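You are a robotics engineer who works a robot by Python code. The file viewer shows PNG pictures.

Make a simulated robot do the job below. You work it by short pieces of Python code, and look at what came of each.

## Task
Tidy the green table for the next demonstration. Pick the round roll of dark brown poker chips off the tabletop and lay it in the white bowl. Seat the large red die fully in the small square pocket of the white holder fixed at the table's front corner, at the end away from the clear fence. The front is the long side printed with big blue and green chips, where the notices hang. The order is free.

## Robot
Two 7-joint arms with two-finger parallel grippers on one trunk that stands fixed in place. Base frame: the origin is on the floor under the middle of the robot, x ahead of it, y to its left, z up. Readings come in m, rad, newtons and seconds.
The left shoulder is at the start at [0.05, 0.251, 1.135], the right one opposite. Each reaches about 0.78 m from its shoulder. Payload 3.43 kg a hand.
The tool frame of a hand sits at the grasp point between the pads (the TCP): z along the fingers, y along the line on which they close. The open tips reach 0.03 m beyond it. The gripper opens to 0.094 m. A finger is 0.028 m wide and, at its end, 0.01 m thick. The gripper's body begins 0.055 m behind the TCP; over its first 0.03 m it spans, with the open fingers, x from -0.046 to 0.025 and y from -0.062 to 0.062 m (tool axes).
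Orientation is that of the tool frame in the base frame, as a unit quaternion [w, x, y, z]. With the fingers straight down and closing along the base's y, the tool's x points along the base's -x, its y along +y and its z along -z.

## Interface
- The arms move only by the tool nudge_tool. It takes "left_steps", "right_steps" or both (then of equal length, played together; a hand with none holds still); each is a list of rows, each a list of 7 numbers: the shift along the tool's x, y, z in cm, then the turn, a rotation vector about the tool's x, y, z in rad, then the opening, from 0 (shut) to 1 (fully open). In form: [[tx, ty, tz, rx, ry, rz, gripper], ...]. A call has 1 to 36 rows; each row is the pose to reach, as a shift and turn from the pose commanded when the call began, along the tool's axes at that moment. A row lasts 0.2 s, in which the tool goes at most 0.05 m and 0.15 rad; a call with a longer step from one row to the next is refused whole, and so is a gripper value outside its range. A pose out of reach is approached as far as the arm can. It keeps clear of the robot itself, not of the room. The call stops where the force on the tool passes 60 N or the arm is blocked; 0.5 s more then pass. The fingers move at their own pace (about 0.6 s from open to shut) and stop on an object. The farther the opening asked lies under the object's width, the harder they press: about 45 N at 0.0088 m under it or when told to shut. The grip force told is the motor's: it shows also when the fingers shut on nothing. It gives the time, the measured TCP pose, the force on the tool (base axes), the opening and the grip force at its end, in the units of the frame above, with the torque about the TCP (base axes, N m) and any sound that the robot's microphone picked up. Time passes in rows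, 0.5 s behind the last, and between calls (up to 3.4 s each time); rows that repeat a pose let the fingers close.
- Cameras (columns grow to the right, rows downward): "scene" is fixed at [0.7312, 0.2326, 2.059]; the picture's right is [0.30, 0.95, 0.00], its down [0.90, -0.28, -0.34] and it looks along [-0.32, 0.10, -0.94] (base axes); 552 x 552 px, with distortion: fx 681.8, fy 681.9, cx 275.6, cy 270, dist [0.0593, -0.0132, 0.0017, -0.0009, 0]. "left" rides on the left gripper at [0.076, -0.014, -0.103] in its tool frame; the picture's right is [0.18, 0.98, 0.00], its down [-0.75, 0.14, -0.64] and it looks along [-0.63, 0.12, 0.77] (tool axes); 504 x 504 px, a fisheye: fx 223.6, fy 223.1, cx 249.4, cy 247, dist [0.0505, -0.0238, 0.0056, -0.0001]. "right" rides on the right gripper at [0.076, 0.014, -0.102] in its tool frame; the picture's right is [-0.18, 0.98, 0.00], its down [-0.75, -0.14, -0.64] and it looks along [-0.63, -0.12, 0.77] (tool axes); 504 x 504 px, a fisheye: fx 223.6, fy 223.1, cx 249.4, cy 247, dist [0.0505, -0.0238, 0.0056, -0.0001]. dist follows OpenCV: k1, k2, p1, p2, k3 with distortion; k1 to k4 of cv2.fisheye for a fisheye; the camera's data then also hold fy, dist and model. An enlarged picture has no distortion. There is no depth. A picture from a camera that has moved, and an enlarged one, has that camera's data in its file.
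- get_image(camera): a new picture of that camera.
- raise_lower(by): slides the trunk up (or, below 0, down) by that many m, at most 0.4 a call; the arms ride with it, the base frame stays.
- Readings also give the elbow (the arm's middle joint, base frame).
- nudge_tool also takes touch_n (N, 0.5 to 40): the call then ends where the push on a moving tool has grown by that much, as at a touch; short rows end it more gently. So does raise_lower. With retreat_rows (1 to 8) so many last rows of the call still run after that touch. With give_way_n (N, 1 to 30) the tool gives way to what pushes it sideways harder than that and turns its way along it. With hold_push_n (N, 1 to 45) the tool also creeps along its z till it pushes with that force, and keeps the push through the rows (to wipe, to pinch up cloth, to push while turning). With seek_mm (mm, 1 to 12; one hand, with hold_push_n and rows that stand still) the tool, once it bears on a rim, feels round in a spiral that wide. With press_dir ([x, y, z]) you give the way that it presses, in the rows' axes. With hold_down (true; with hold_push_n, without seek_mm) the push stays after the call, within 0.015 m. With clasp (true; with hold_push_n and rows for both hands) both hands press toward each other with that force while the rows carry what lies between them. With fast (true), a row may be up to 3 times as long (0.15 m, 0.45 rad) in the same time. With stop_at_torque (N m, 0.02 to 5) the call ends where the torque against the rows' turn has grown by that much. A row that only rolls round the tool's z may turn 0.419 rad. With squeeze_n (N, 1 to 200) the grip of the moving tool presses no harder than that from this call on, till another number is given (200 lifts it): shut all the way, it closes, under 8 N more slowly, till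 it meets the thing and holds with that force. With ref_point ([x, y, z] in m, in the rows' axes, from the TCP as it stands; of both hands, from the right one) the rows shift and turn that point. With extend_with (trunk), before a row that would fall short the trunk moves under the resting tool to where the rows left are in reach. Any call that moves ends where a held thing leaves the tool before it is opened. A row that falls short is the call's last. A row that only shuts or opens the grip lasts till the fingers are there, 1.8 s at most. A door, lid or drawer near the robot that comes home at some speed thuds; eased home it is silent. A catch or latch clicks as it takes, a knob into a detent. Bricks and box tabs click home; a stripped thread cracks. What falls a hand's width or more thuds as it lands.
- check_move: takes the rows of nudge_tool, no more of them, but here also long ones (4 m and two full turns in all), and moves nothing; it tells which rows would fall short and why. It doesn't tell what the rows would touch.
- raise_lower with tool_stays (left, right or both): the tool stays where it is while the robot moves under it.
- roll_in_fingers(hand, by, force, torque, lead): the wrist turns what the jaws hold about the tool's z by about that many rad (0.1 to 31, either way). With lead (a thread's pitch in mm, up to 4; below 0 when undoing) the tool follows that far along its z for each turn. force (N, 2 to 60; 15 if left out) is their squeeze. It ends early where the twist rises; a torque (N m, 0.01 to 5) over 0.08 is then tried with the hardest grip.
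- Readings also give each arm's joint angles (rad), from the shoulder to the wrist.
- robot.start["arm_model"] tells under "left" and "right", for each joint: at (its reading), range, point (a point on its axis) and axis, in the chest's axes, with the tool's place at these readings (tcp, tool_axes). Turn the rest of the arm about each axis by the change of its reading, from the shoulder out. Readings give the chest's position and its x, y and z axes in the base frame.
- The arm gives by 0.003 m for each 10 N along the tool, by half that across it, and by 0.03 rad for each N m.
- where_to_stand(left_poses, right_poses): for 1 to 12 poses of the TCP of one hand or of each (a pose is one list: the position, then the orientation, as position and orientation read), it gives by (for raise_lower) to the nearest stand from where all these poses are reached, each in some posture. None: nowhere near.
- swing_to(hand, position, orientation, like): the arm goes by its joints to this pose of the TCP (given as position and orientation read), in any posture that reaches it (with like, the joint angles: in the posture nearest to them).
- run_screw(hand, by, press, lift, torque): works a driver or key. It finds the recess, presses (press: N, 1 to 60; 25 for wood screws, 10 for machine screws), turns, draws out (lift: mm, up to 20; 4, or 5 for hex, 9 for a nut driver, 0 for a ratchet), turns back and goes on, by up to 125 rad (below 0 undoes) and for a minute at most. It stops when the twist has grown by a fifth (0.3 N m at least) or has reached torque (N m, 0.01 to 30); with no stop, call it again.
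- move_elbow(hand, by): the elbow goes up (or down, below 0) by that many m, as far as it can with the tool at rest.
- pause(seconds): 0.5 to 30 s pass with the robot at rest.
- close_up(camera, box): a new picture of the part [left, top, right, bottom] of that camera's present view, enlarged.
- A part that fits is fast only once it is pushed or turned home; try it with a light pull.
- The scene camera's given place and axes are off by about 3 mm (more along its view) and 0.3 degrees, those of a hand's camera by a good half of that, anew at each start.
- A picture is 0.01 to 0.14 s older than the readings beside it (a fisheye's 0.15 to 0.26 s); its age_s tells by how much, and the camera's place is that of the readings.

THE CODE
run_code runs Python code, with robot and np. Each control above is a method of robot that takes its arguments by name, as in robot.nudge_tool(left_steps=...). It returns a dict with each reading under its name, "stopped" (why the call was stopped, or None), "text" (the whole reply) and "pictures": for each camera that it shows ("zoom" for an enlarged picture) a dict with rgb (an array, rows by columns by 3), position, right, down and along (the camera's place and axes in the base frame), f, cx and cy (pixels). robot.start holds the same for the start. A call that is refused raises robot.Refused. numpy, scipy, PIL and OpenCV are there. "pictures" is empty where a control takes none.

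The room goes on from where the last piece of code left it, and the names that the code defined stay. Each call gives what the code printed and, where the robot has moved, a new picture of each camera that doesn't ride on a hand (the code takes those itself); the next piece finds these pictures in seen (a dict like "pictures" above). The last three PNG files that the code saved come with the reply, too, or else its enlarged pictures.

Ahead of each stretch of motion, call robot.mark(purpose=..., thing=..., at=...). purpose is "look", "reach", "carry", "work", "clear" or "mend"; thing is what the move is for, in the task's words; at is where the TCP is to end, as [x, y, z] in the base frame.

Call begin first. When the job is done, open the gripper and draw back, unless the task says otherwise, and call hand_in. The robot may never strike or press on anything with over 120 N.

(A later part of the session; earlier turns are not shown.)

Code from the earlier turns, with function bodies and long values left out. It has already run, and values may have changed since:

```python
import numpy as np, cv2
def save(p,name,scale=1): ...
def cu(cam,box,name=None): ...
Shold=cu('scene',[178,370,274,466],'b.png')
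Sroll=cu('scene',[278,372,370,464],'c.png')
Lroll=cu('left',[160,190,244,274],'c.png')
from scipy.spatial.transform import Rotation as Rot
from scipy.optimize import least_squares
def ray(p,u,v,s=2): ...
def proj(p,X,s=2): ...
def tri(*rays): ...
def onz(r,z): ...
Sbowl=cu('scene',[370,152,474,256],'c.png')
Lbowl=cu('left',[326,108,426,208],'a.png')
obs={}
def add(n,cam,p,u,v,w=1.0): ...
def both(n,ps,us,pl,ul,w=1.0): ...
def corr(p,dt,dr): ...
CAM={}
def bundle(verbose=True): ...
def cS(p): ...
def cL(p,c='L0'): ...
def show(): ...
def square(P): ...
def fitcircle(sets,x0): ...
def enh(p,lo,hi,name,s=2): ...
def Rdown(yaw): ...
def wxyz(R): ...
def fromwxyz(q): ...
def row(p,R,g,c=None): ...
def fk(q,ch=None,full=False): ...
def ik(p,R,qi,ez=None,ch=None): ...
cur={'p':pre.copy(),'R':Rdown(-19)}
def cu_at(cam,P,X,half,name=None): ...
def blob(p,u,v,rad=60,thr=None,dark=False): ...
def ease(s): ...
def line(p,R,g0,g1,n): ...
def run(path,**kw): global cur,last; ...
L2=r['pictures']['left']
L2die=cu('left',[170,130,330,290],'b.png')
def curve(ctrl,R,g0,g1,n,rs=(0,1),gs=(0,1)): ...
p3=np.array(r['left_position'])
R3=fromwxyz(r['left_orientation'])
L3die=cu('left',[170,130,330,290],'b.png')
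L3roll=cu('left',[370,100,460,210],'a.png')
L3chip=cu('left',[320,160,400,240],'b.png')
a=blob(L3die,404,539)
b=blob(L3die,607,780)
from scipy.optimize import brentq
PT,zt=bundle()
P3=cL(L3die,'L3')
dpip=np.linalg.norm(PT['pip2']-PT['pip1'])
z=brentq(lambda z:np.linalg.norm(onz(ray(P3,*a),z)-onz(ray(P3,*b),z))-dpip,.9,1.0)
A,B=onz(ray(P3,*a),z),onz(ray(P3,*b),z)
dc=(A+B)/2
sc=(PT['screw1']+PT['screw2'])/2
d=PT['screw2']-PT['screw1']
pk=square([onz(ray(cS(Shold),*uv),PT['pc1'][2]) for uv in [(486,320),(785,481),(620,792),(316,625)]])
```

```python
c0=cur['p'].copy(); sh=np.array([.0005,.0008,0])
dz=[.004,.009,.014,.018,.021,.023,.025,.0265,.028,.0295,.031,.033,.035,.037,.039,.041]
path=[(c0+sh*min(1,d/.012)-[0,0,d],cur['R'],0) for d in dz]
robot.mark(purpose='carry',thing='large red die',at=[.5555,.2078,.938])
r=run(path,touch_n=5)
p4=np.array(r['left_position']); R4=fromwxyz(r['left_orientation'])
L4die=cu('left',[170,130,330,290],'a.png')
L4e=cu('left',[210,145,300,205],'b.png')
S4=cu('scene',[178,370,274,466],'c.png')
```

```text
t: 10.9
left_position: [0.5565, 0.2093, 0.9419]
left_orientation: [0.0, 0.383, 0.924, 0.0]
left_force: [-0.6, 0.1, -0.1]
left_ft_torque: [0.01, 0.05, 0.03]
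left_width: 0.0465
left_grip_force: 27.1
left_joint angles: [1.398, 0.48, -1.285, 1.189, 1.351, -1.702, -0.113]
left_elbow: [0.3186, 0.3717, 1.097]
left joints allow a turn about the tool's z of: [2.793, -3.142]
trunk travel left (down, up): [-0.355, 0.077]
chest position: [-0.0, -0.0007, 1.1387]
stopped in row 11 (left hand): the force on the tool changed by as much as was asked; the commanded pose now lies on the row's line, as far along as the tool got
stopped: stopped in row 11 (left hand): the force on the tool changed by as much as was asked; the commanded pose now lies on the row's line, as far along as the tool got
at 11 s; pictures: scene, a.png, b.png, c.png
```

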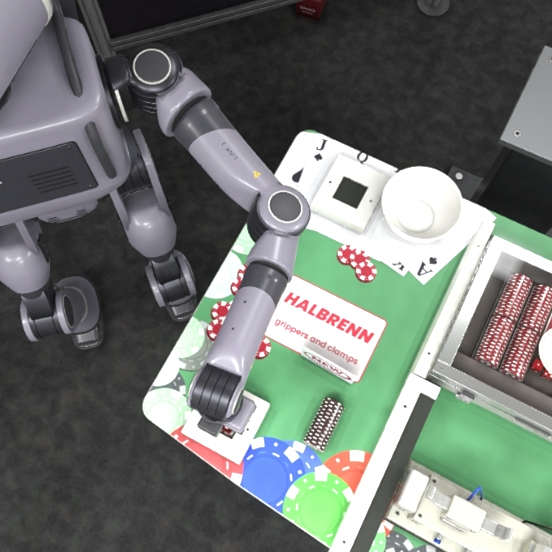

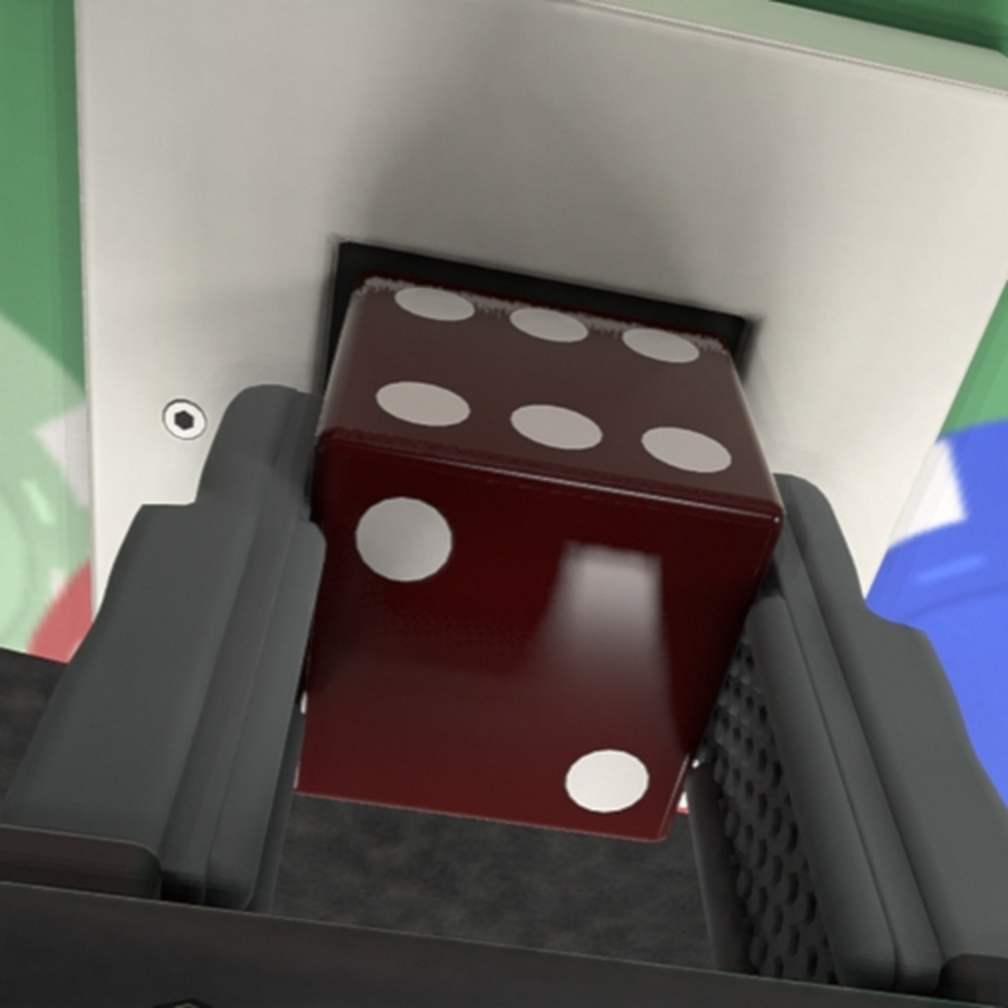

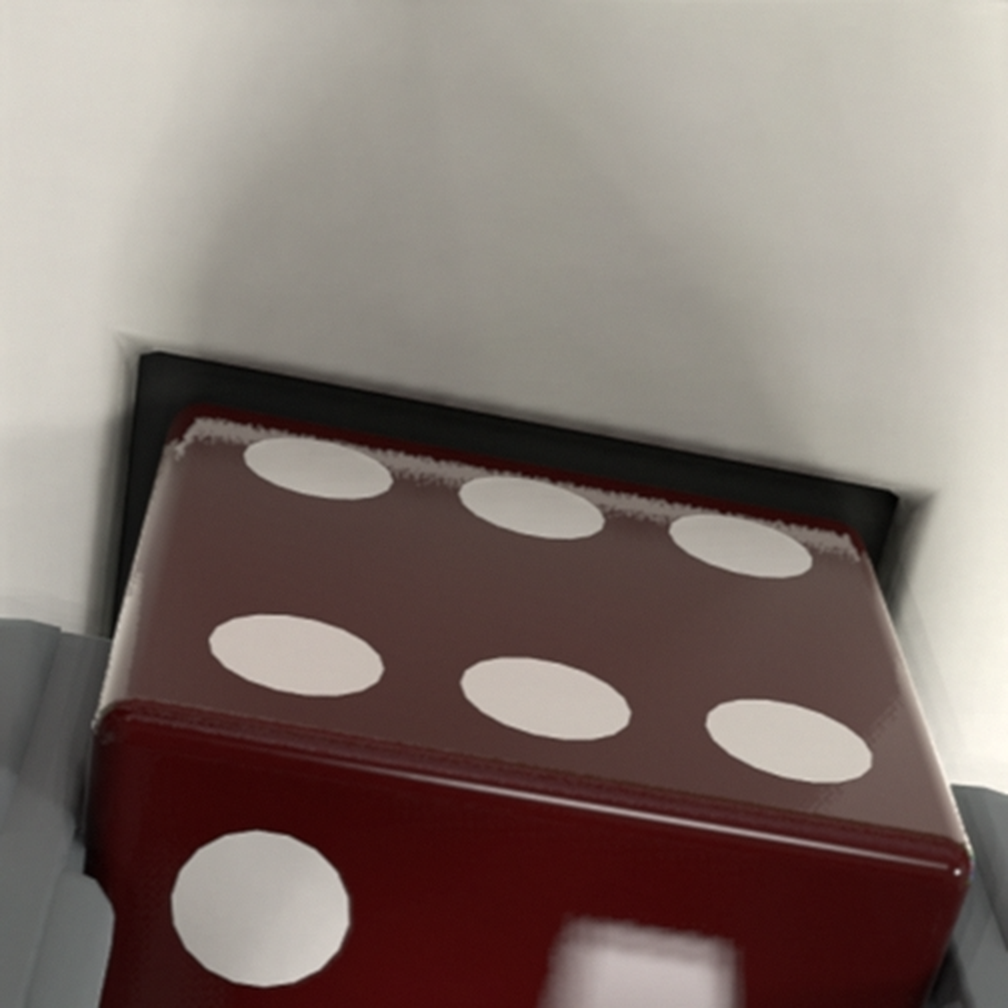

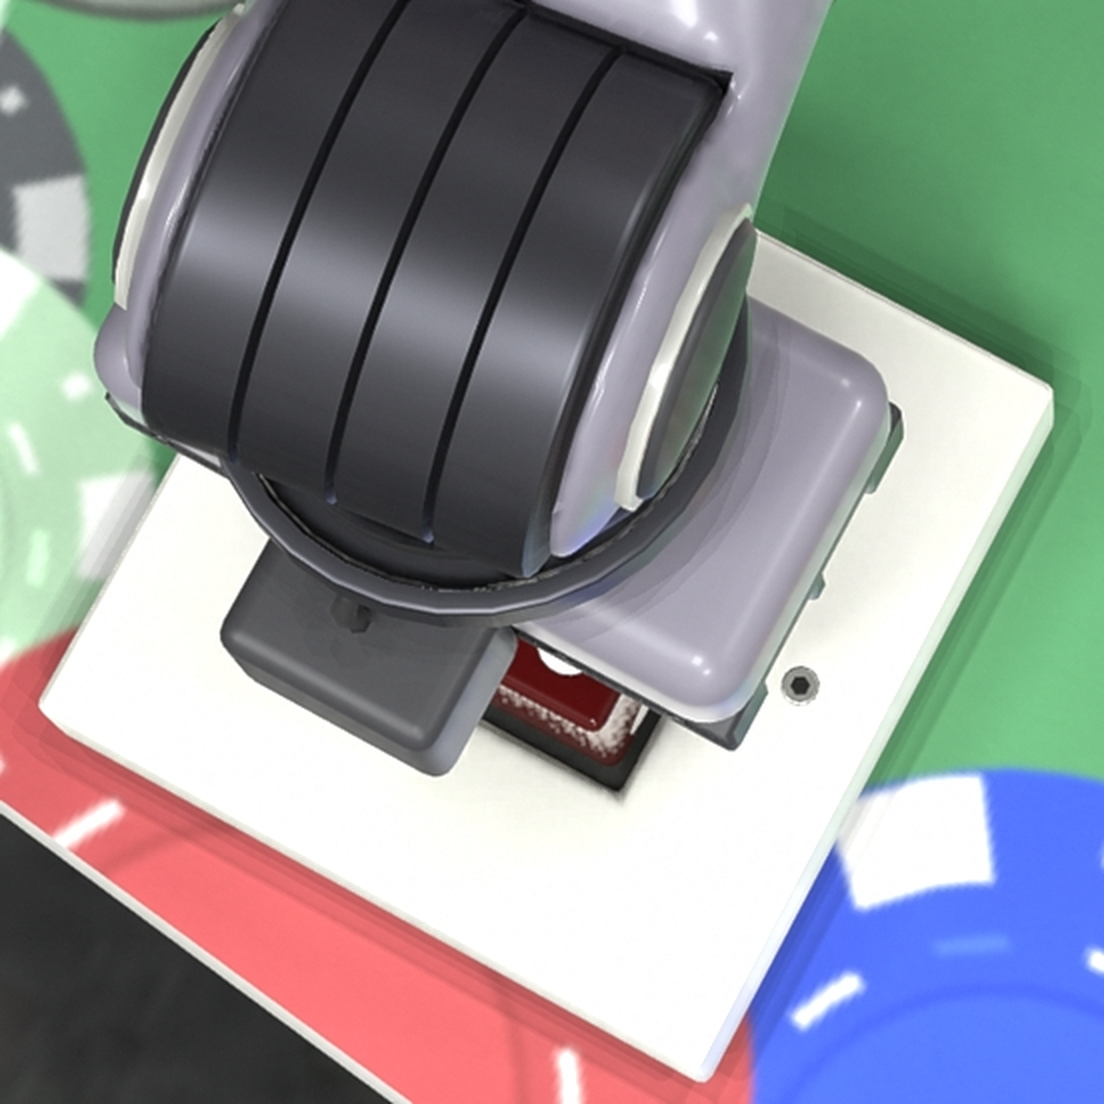

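```python
# die pose is fixed in the camera; compare with the holder's features in this picture
def camcoords(p,X): return np.stack([p['right'],p['down'],p['along']])@(np.array(X)-p['position'])
def fromcam(p,c): return p['position']+np.stack([p['right'],p['down'],p['along']],1)@c
add('screw1','L4',L4die,*blob(L4die,184,419,rad=30,dark=True)); add('pc1','L4',L4die,339,241,.4); add('pc4','L4',L4die,748,319,.4)
PT,zt=bundle(False)
P3=cL(L3die,'L3'); P4=cL(L4die,'L4')
z=brentq(lambda z:np.linalg.norm(onz(ray(P4,*a),z)-onz(ray(P4,*b),z))-np.linalg.norm(PT['pip2']-PT['pip1']),.9,1.0)
dc=(onz(ray(P4,*a),z)+onz(ray(P4,*b),z))/2
print('die top',dc,'bottom',z-(PT['pip1'][2]-zt),'holder top',PT['screw1'][2],'floor',PT['pc1'][2],PT['pc2'][2],PT['pc4'][2],'table',zt,'centre',(PT['screw1']+PT['screw2'])/2, CAM['L4'])
enh(L4e,0,110,'a.png')
S4e=cu('scene',[214,418,244,448],'b.png')
```

```text
die top [0.5571 0.2092 0.9355] bottom 0.8889307363113209 holder top 0.891248618324413 floor 0.8894311386508466 0.8897462179483038 0.8882094900101039 table 0.8614500362318096 centre [0.5567 0.2084 0.8912] (array([-0.0018,  0.0008,  0.0018]), array([-0.0005,  0.0001, -0.0021]))
at 11 s; pictures: a.png, b.png
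```

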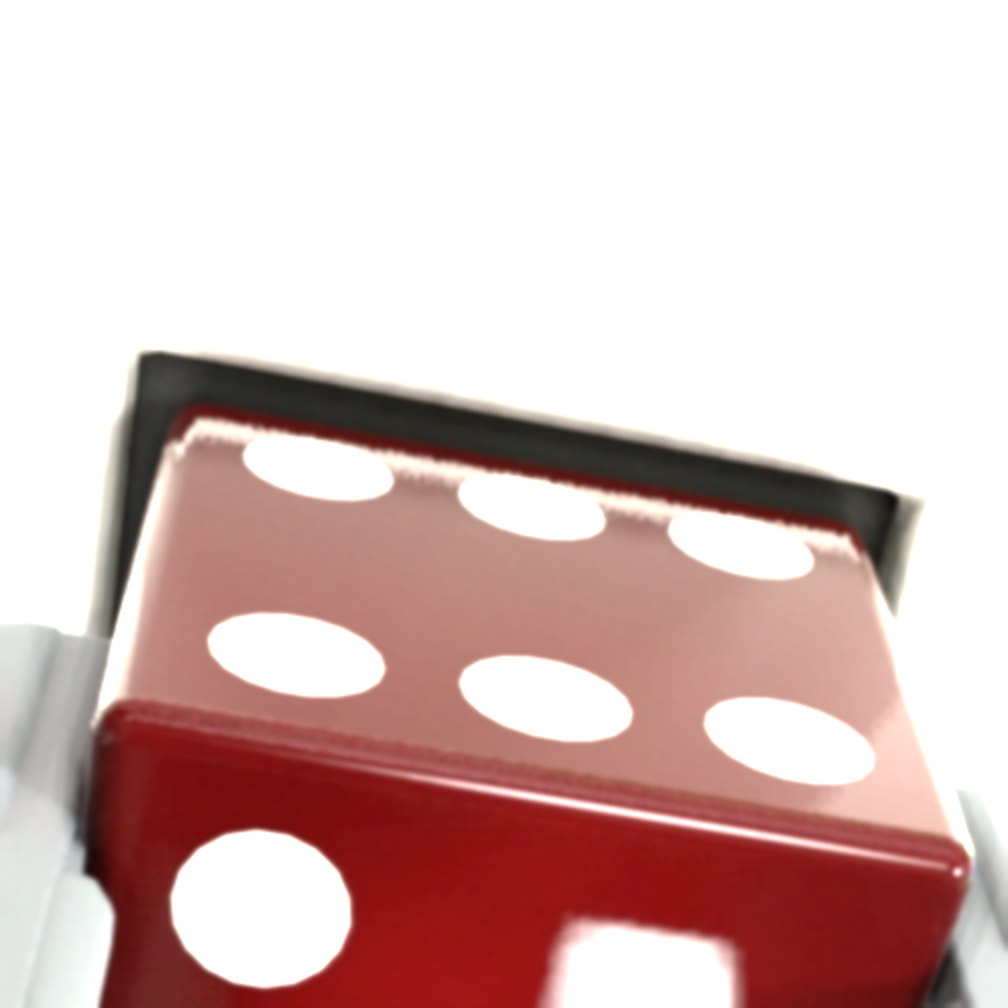

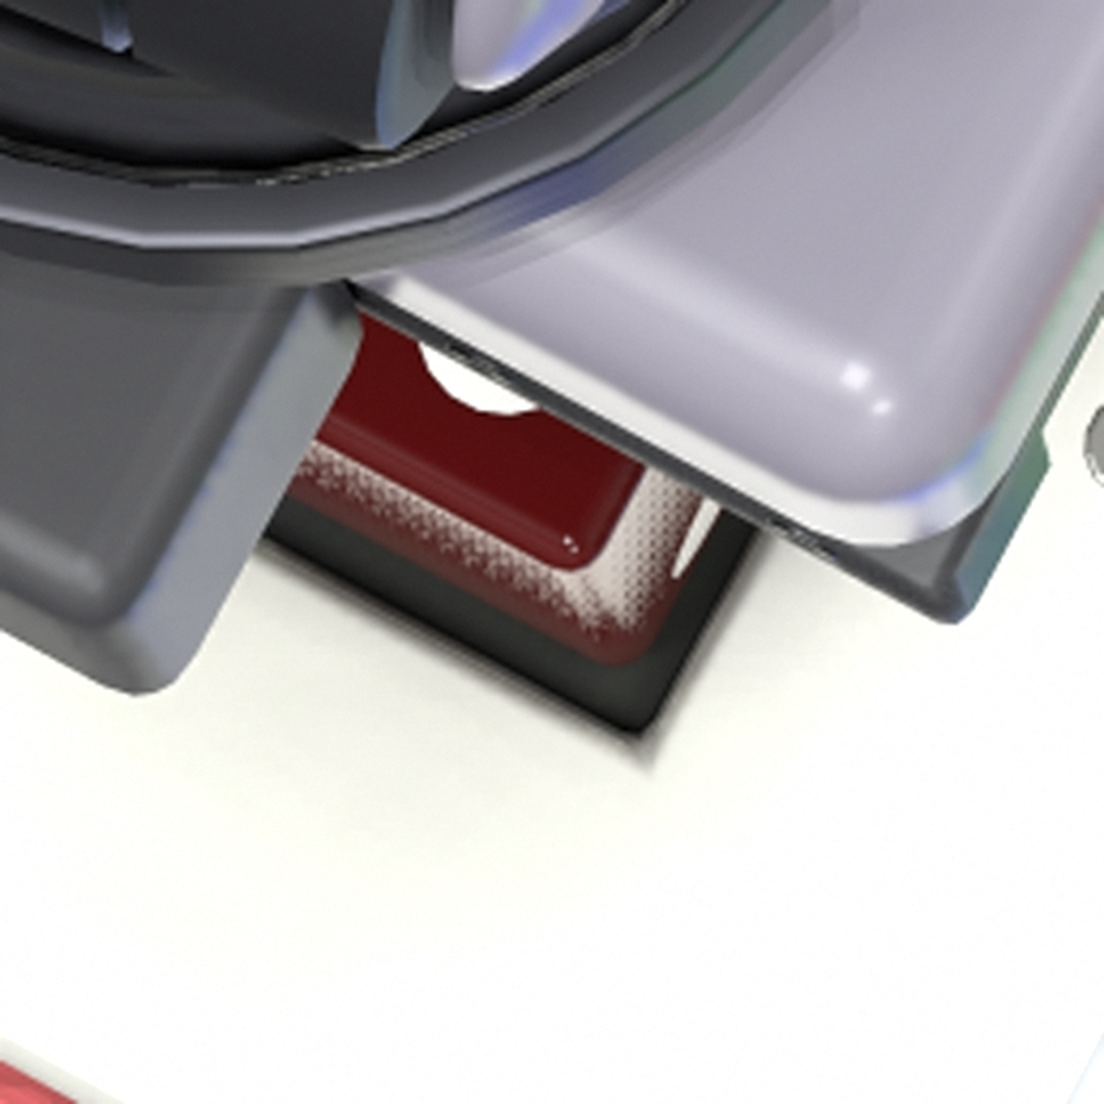

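```python
r=robot.get_image(camera='left'); print(r['text']); print(L4die['position'],L3die['position'],L2die['position'])
```

```text
taken
[0.4909 0.2547 1.0432] [0.491  0.2517 1.0678] [0.3035 0.3361 1.0174]
at 11 s; pictures: none, as the robot has not moved
```

```python
robot.mark(purpose='work',thing='large red die',at=[.5565,.209,.939])
r=robot.nudge_tool(left_steps=[[0,0,0,0,0,0,0]]*4,hold_push_n=10); last=r
print('\n'.join(l for l in r['text'].split('\n') if not l.startswith('right')))
L5die=cu('left',[170,130,330,290],'a.png'); print(L5die['position'])
print(blob(L5die,184,419,rad=30,dark=True),blob(L4die,184,419,rad=30,dark=True),blob(L5die,404,539),a)
```

```text
t: 11.9
left_position: [0.5565, 0.2093, 0.9419]
left_orientation: [0.0, 0.383, 0.924, 0.0]
left_force: [-0.6, 0.4, 8.5]
left_mean force: [-0.49, 0.67, 6.23]
left_ft_torque: [0.02, 0.1, 0.0]
left_width: 0.0465
left_grip_force: 26.7
left_joint angles: [1.396, 0.478, -1.283, 1.185, 1.349, -1.702, -0.115]
left_elbow: [0.3191, 0.3693, 1.0951]
left joints allow a turn about the tool's z of: [2.793, -3.142]
trunk travel left (down, up): [-0.355, 0.077]
chest position: [-0.0013, 0.0011, 1.1393]
chest axes: [[1.0, 0.0, 0.0008], [0.0, 1.0, 0.0002], [-0.0008, -0.0002, 1.0]]
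[0.4908 0.2546 1.0432]
(np.float64(184.0), np.float64(421.0)) (np.float64(184.28571428571428), np.float64(420.45714285714286)) (np.float64(404.2454258675079), np.float64(539.5274447949527)) (np.float64(404.1252359974827), np.float64(539.6620516047828))
at 12 s; pictures: scene, a.png
```

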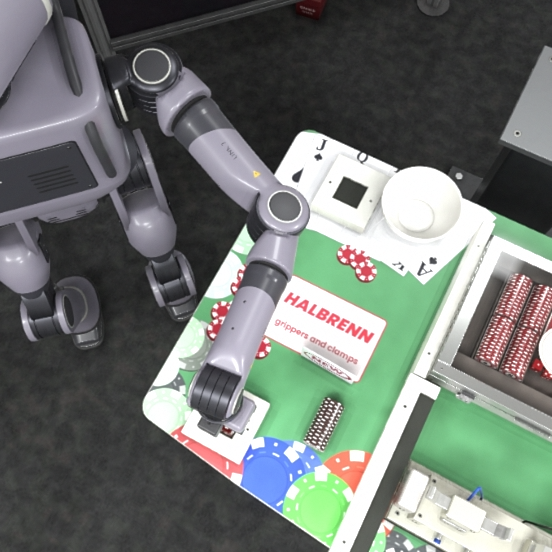

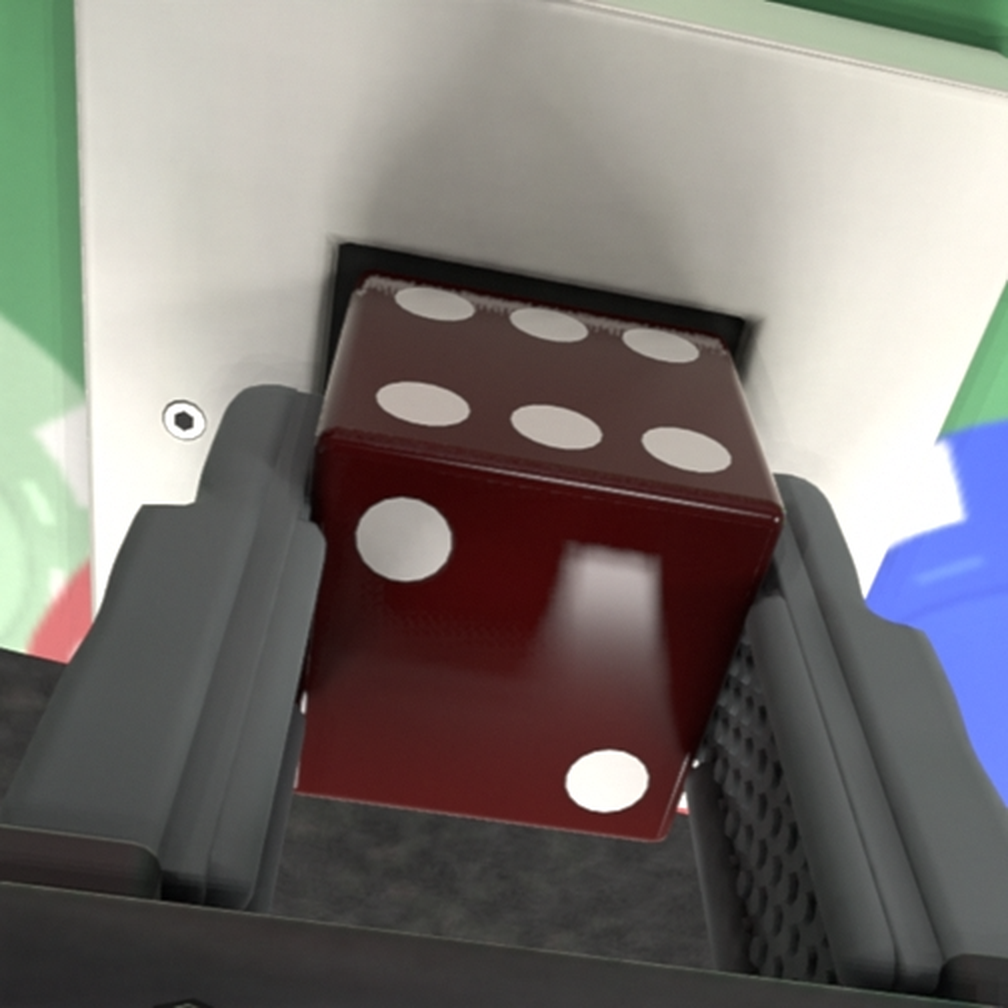

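```python
def fitcyl(sets,x0):
    def res(x):
        c=np.array([x[0],x[1],x[2]]); u=np.array([np.cos(x[3]),np.sin(x[3]),0]); r=[]
        for p,pts in sets:
            for uv,end in pts:
                o,d=ray(p,*uv); n=np.cross(d,u); n/=np.linalg.norm(n)
                r.append(abs((o-c)@n)-x[4])
                A=np.stack([d,-u,n],1); t=np.linalg.solve(A,c-o)
                r.append(t[1]-end*x[5])
        r.append((x[2]-x[4]-zt)*.3)
        return r
    s=least_squares(res,x0); return s.x,np.abs(s.fun).max()
cy,e=fitcyl([(cS(Sroll),[((558,302),-1),((798,429),-1),((543,958),1),((298,827),1)]),(cL(L3roll,'L3'),[((428,297),-1),((749,342),-1),((303,889),1),((104,820),1)])],[.613,.365,.882,-.785,.0195,.041])
print(cy,np.degrees(cy[3]),e)
rim=fitcircle([(cS(Sbowl),[(530,153),(125,520),(220,273),(822,250),(975,490),(580,941),(900,805),(250,785)]),(cL(Lbowl),[(540,270),(728,460),(625,710),(300,897),(85,710),(700,345),(450,856)])],[.3,.66,.93,.07]); print(rim)
bot=fitcircle([(cS(Sbowl),[(475,505),(300,665),(680,690),(500,852),(600,548),(370,800)]),(cL(Lbowl),[(330,435),(418,520),(245,690),(164,605),(350,640)])],[.3,.66,.87,.03]); print(bot)
cur={'p':np.array([.5560,.2088,.9395]),'R':Rdown(-45)}
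rc=np.array([cy[0],cy[1],.8825])
def Rt(yaw,tilt): return Rot.from_euler('z',yaw,degrees=True)*Rot.from_euler('x',tilt,degrees=True)*Rdown(0)
for tilt in (4,6,8,10):
  for by,bt in ((0,0),(-15,8)):
    R=Rt(-45,tilt); g=rc-R.apply([0,0,.020]); Rb=Rt(by,bt); bc=np.array([.294,.66,.90]); gb=bc-Rb.apply([0,0,.02])
    seq=[(cur['p']+[0,0,.05],cur['R']),(g-R.apply([0,0,.07]),R),(g,R),(g+[-.01,0,.10],R),(gb+[0,0,.10],Rb),(gb,Rb),(gb+[0,0,.12],Rb)]
    print(tilt,by,bt,R.apply([0,0,1]),robot.check_move(left_steps=[row(p,Q,.6) for p,Q in seq])['text'])
```

```text
[ 0.6155  0.3649  0.8807 -0.7769  0.0191  0.0416] -44.5132534479783 0.0008124200321362879
(array([0.2951, 0.6597, 0.931 , 0.0747]), np.float64(0.0014677276563288544))
(array([0.2947, 0.6604, 0.8708, 0.0342]), np.float64(0.0010530031078456806))
4 0 0 [ 0.0493  0.0493 -0.9976] every row is in reach
4 -15 8 [ 0.0493  0.0493 -0.9976] every row is in reach
6 0 0 [ 0.0739  0.0739 -0.9945] every row is in reach
6 -15 8 [ 0.0739  0.0739 -0.9945] every row is in reach
8 0 0 [ 0.0984  0.0984 -0.9903] every row is in reach
8 -15 8 [ 0.0984  0.0984 -0.9903] every row is in reach
10 0 0 [ 0.1228  0.1228 -0.9848] every row is in reach
10 -15 8 [ 0.1228  0.1228 -0.9848] every row is in reach
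at 12 s; pictures: scene
```

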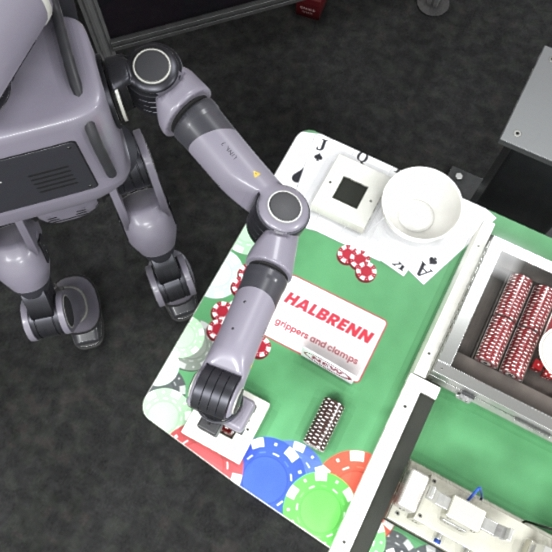

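```python
robot.mark(purpose='clear',thing='large red die',at=[.556,.209,.99])
c0=cur['p'].copy()
path=[(c0,cur['R'],.68)]+[(c0+[0,0,d],cur['R'],.68) for d in (.008,.024,.042,.052)]
r=run(path)
cur={'p':np.array(r['left_position']),'R':Rdown(-45)}
RG=Rt(-44.6,7); g=rc-RG.apply([0,0,.020]); hov=g-RG.apply([0,0,.052])
robot.mark(purpose='reach',thing='roll of dark brown poker chips',at=list(map(float,hov)))
path=curve([cur['p']+[.02,.06,.015],g-RG.apply([0,0,.11]),hov],RG,.68,.64,8)
print([np.round(w[0],3) for w in path])
r=run(path)
p6=np.array(r['left_position']); R6=fromwxyz(r['left_orientation'])
r=robot.get_image(camera='left'); L6=r['pictures']['left']; save(L6,'a.png',2)
L6roll=cu('left',[160,120,340,300],'b.png')
S6=cu('scene',[178,370,274,466],'c.png')
```

```text
t: 14.2
left_position: [0.5553, 0.2071, 0.9873]
left_orientation: [-0.001, 0.383, 0.924, 0.0]
left_force: [0.6, -0.7, 0.1]
left_ft_torque: [-0.03, 0.0, 0.0]
left_width: 0.0643
left_grip_force: 0.0
left_joint angles: [1.47, 0.469, -1.246, 1.182, 1.377, -1.792, -0.11]
left_elbow: [0.3212, 0.3692, 1.117]
left joints allow a turn about the tool's z of: [2.793, -3.142]
trunk travel left (down, up): [-0.355, 0.077]
chest position: [0.0007, -0.0001, 1.139]
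stopped: None
[array([0.557, 0.214, 0.989]), array([0.564, 0.232, 0.993]), array([0.573, 0.26 , 0.997]), array([0.584, 0.293, 0.999]), array([0.596, 0.326, 0.993]), array([0.605, 0.349, 0.978]), array([0.609, 0.358, 0.961]), array([0.609, 0.359, 0.954])]
t: 16.5
left_position: [0.6101, 0.3599, 0.9539]
left_orientation: [0.021, 0.379, 0.923, 0.055]
left_force: [-0.1, 0.5, 0.0]
left_ft_torque: [0.0, -0.02, -0.03]
left_width: 0.0604
left_grip_force: 0.1
left_joint angles: [1.487, 0.564, -1.342, 0.819, 1.292, -1.597, -0.545]
left_elbow: [0.3116, 0.3921, 1.1205]
left joints allow a turn about the tool's z of: [2.443, -3.665]
trunk travel left (down, up): [-0.355, 0.077]
chest position: [-0.0008, -0.0011, 1.1393]
stopped: None
at 17 s; pictures: scene, a.png, b.png, c.png
```

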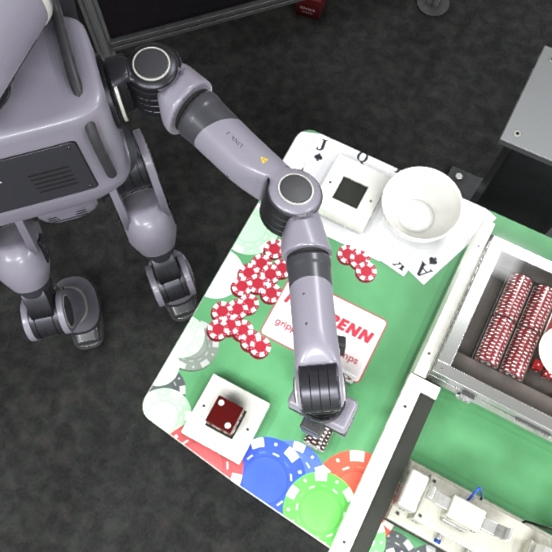

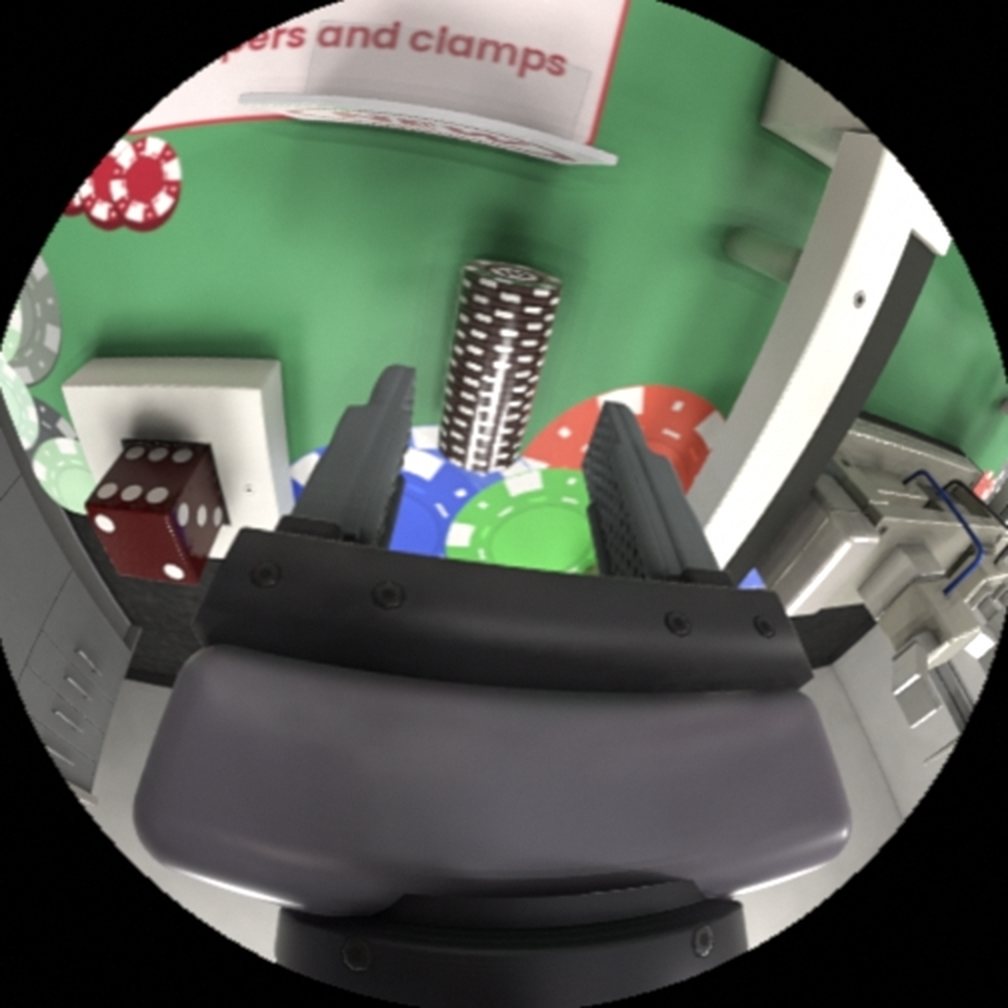

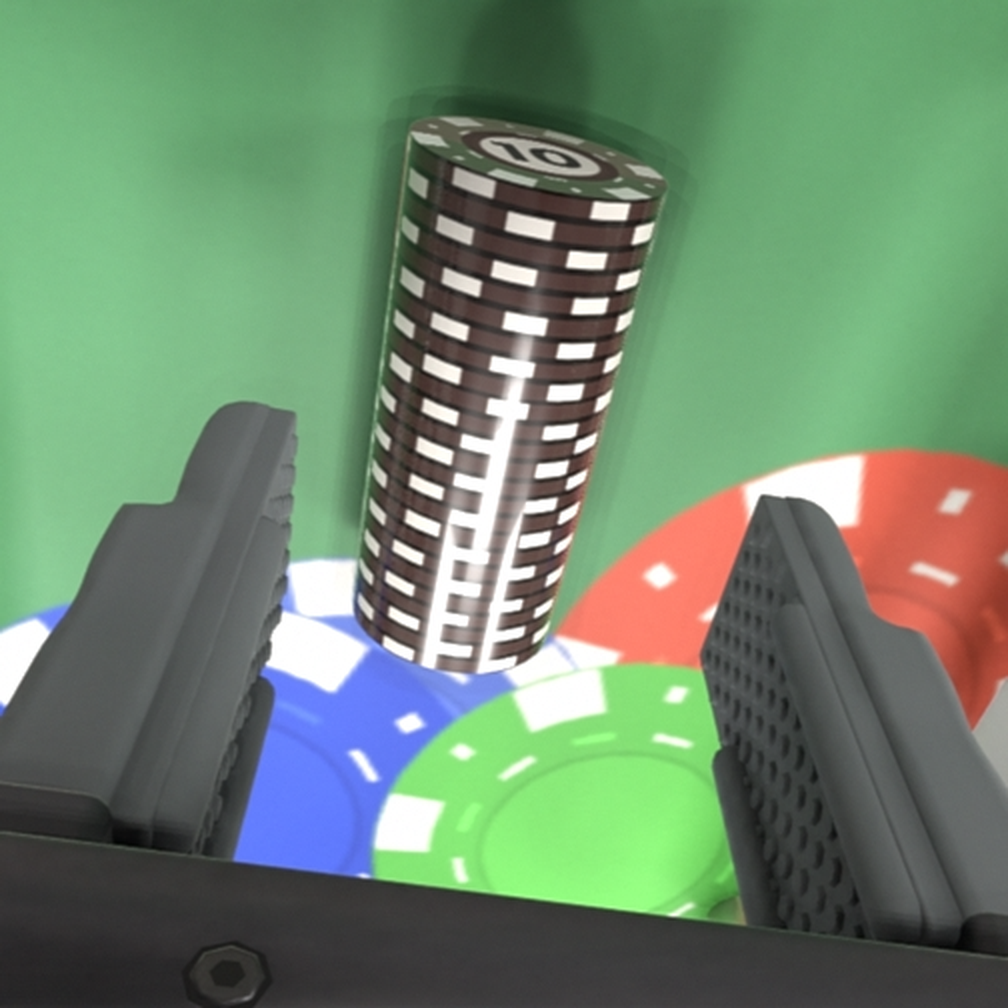

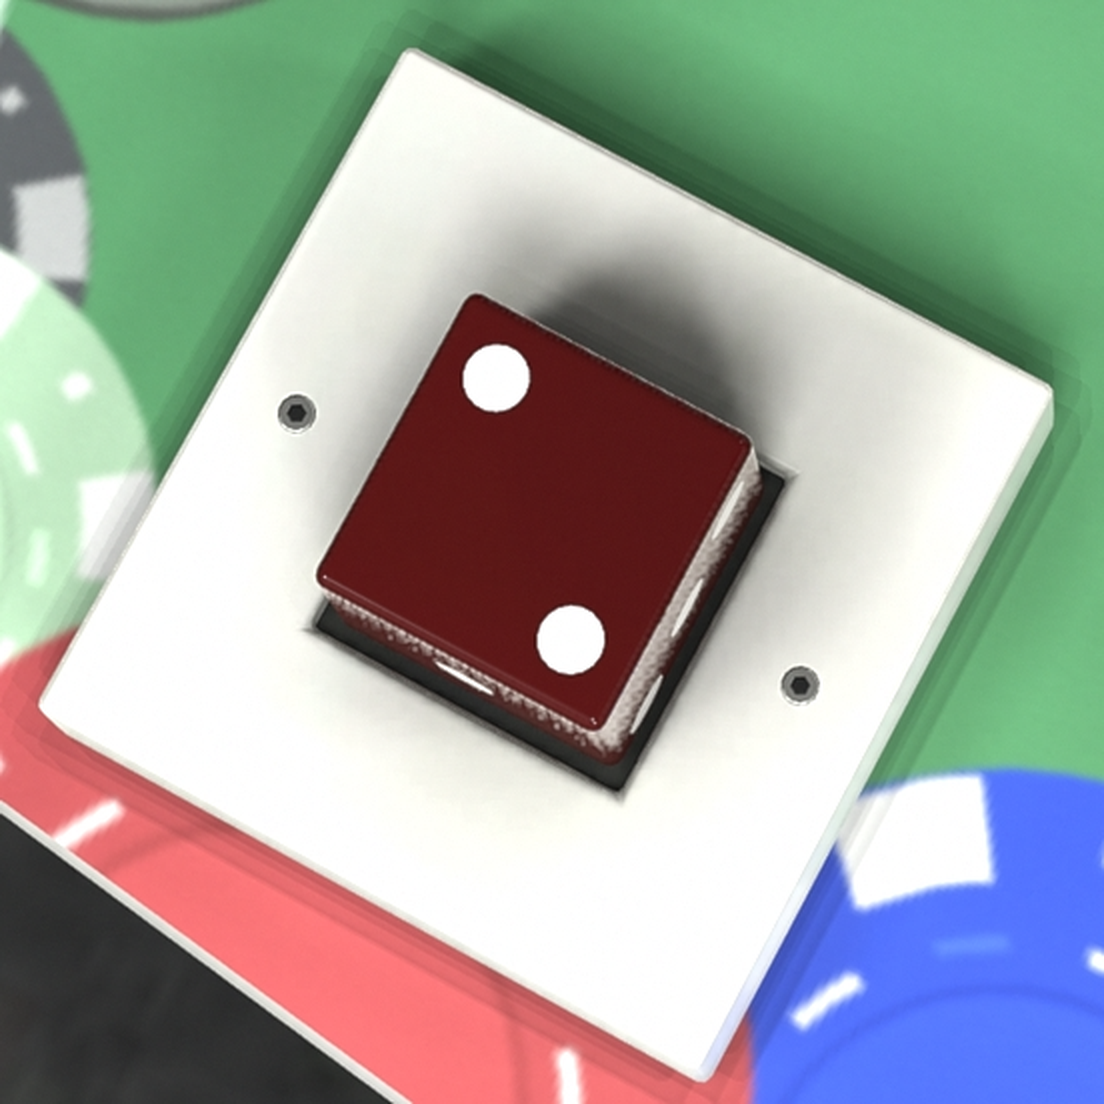

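```python
P6=cL(L6roll,'x')
cy6,e=fitcyl([(P6,[((410,134),-1),((668,187),-1),((354,605),1),((543,643),1)]),(cL(L3roll,'L3'),[((428,297),-1),((749,342),-1),((303,889),1),((104,820),1)])],cy)
print(cy6,np.degrees(cy6[3]),e,'in tool',R6.inv().apply(cy6[:3]-p6))
print('end centre',tri(ray(P6,539,157),ray(cL(Lroll),580,708)))
print('reddot',onz(ray(P6,660,576),zt),PT['t_reddot'])
for uv in [(294,412),(762,496),(701,660)]:
    o,dd=ray(P6,*uv); print(onz((R6.inv().apply(o-p6),R6.inv().apply(dd)),.03))
print(g,hov)
```

```text
[ 0.6157  0.3639  0.8819 -0.7748  0.019   0.0416] -44.39198597718468 0.001084036813144805 in tool [-0.0013 -0.0017  0.0723]
end centre (array([0.5875, 0.3934, 0.8791]), [0.0004, 0.0004])
reddot [0.6783 0.37   0.8615] [0.6769 0.3705 0.8614]
[ 0.0133 -0.0295  0.03  ]
[0.0131 0.0343 0.03  ]
[-0.0153  0.0346  0.03  ]
[0.6138 0.3631 0.9024] [0.6093 0.3586 0.954 ]
at 17 s; pictures: none, as the robot has not moved
```

```python
g=cur['p']+RG.apply([-.0005,-.003,.0525])
robot.mark(purpose='reach',thing='roll of dark brown poker chips',at=list(map(float,g)))
path=line(g,RG,.64,.58,6)+[(g,RG,0.0)]
r=run(path,squeeze_n=35)
p7=np.array(r['left_position']); R7=fromwxyz(r['left_orientation'])
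L7roll=cu('left',[160,120,340,300],'a.png')
```

```text
t: 19.4
left_position: [0.6119, 0.3621, 0.9011]
left_orientation: [0.023, 0.379, 0.923, 0.056]
left_force: [0.0, 0.1, 0.8]
left_ft_torque: [-0.02, 0.03, -0.02]
left_width: 0.0384
left_grip_force: 30.6
left_joint angles: [1.391, 0.55, -1.34, 0.787, 1.262, -1.494, -0.555]
left_elbow: [0.3123, 0.3921, 1.1009]
left joints allow a turn about the tool's z of: [2.443, -3.665]
trunk travel left (down, up): [-0.355, 0.077]
chest position: [-0.0007, -0.0011, 1.1393]
stopped: None
at 19 s; pictures: scene, a.png
```

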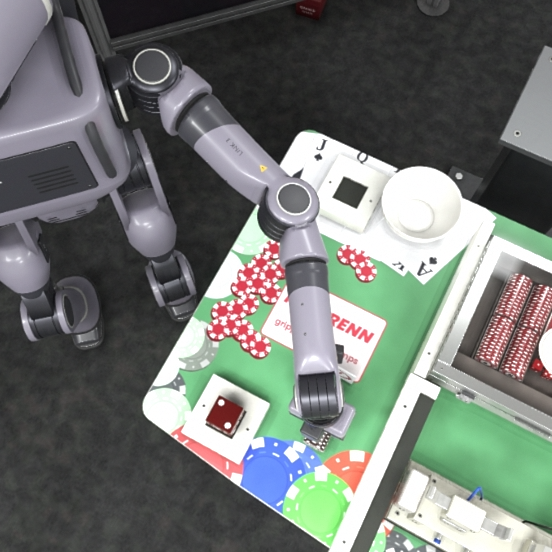

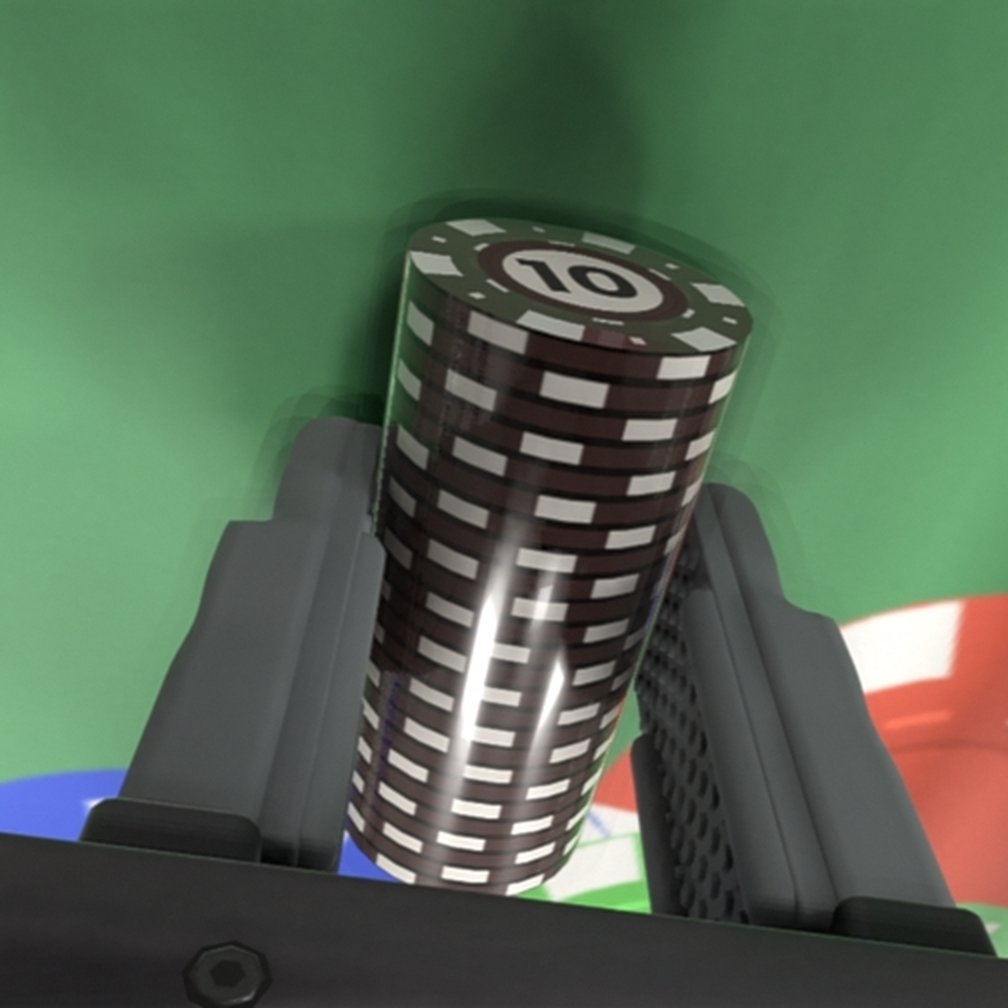

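```python
RB=Rt(-12,0); bc=(rim[0][:2]+bot[0][:2])/2
tb=np.array([bc[0],bc[1],.947]); c0=cur['p'].copy()
up=np.array([-.008,-.008,.17])
ctrl=[c0+up*.8,c0+up*.8,c0+up*.8,[*(c0[:2]+bc)/2,1.04],[*bc,1.045],[*bc,1.045],[*bc,1.045],tb]
path=curve(ctrl,RB,0,0,22,rs=(.2,.85))
for w in path: print(w[0],round(float(np.hypot(*(w[0][:2]-bc))),3),round(float(np.hypot(*(w[0][:2]-c0[:2]))),3))
print(max(np.linalg.norm(path[i+1][0]-path[i][0]) for i in range(len(path)-1)))
print(robot.check_move(left_steps=[row(*w) for w in path])['text'])
```

```text
[0.6119 0.3605 0.9046] 0.436 0.0
[0.6115 0.3601 0.9139] 0.436 0.001
[0.6108 0.3594 0.9292] 0.436 0.002
[0.6097 0.3585 0.9502] 0.436 0.003
[0.6079 0.3579 0.9764] 0.435 0.005
[0.6016 0.3614 1.0064] 0.428 0.011
[0.581  0.3803 1.026 ] 0.4 0.037
[0.5539 0.4068 1.033 ] 0.362 0.074
[0.5248 0.4355 1.0364] 0.321 0.115
[0.4943 0.4656 1.0384] 0.279 0.158
[0.4631 0.4963 1.0396] 0.235 0.201
[0.4319 0.527  1.0404] 0.191 0.245
[0.4013 0.557  1.0408] 0.148 0.288
[0.3718 0.5857 1.0406] 0.107 0.329
[0.3442 0.6125 1.0393] 0.069 0.368
[0.3192 0.6368 1.0352] 0.034 0.403
[0.2999 0.6553 1.021 ] 0.007 0.429
[0.2953 0.6597 0.9958] 0.001 0.436
[0.2949 0.66   0.9748] 0.0 0.436
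[0.2949 0.6601 0.9595] 0.0 0.436
[0.2949 0.6601 0.9501] 0.0 0.436
[0.2949 0.6601 0.947 ] 0.0 0.436
0.04376903547938746
every row is in reach
at 19 s; pictures: scene
```

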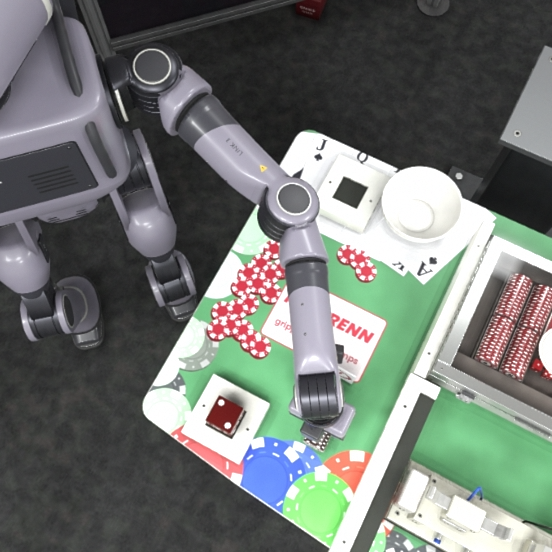

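```python
tb=np.array([bc[0],bc[1],.965]); ctrl[-1]=tb
path=curve(ctrl,RB,0,0,22,rs=(.2,.88))
robot.mark(purpose='carry',thing='roll of dark brown poker chips',at=list(map(float,tb)))
r=run(path)
p8=np.array(r['left_position']); R8=fromwxyz(r['left_orientation'])
r=robot.get_image(camera='left'); L8=r['pictures']['left']; save(L8,'a.png',2)
L8roll=cu('left',[160,120,340,300],'b.png')
S8=cu('scene',[360,140,480,260],'c.png')
```

```text
t: 24.1
left_position: [0.2953, 0.6621, 0.9648]
left_orientation: [-0.001, 0.104, 0.995, -0.001]
left_force: [-0.5, -0.1, -2.8]
left_ft_torque: [0.01, 0.0, -0.01]
left_width: 0.0384
left_grip_force: 30.1
left_joint angles: [1.29, 1.712, -1.29, 1.374, 1.609, -1.583, -0.543]
left_elbow: [0.0283, 0.547, 1.1503]
left joints allow a turn about the tool's z of: [2.443, -3.491]
trunk travel left (down, up): [-0.355, 0.077]
chest position: [0.001, 0.001, 1.1385]
stopped: None
at 24 s; pictures: scene, a.png, b.png, c.png
```

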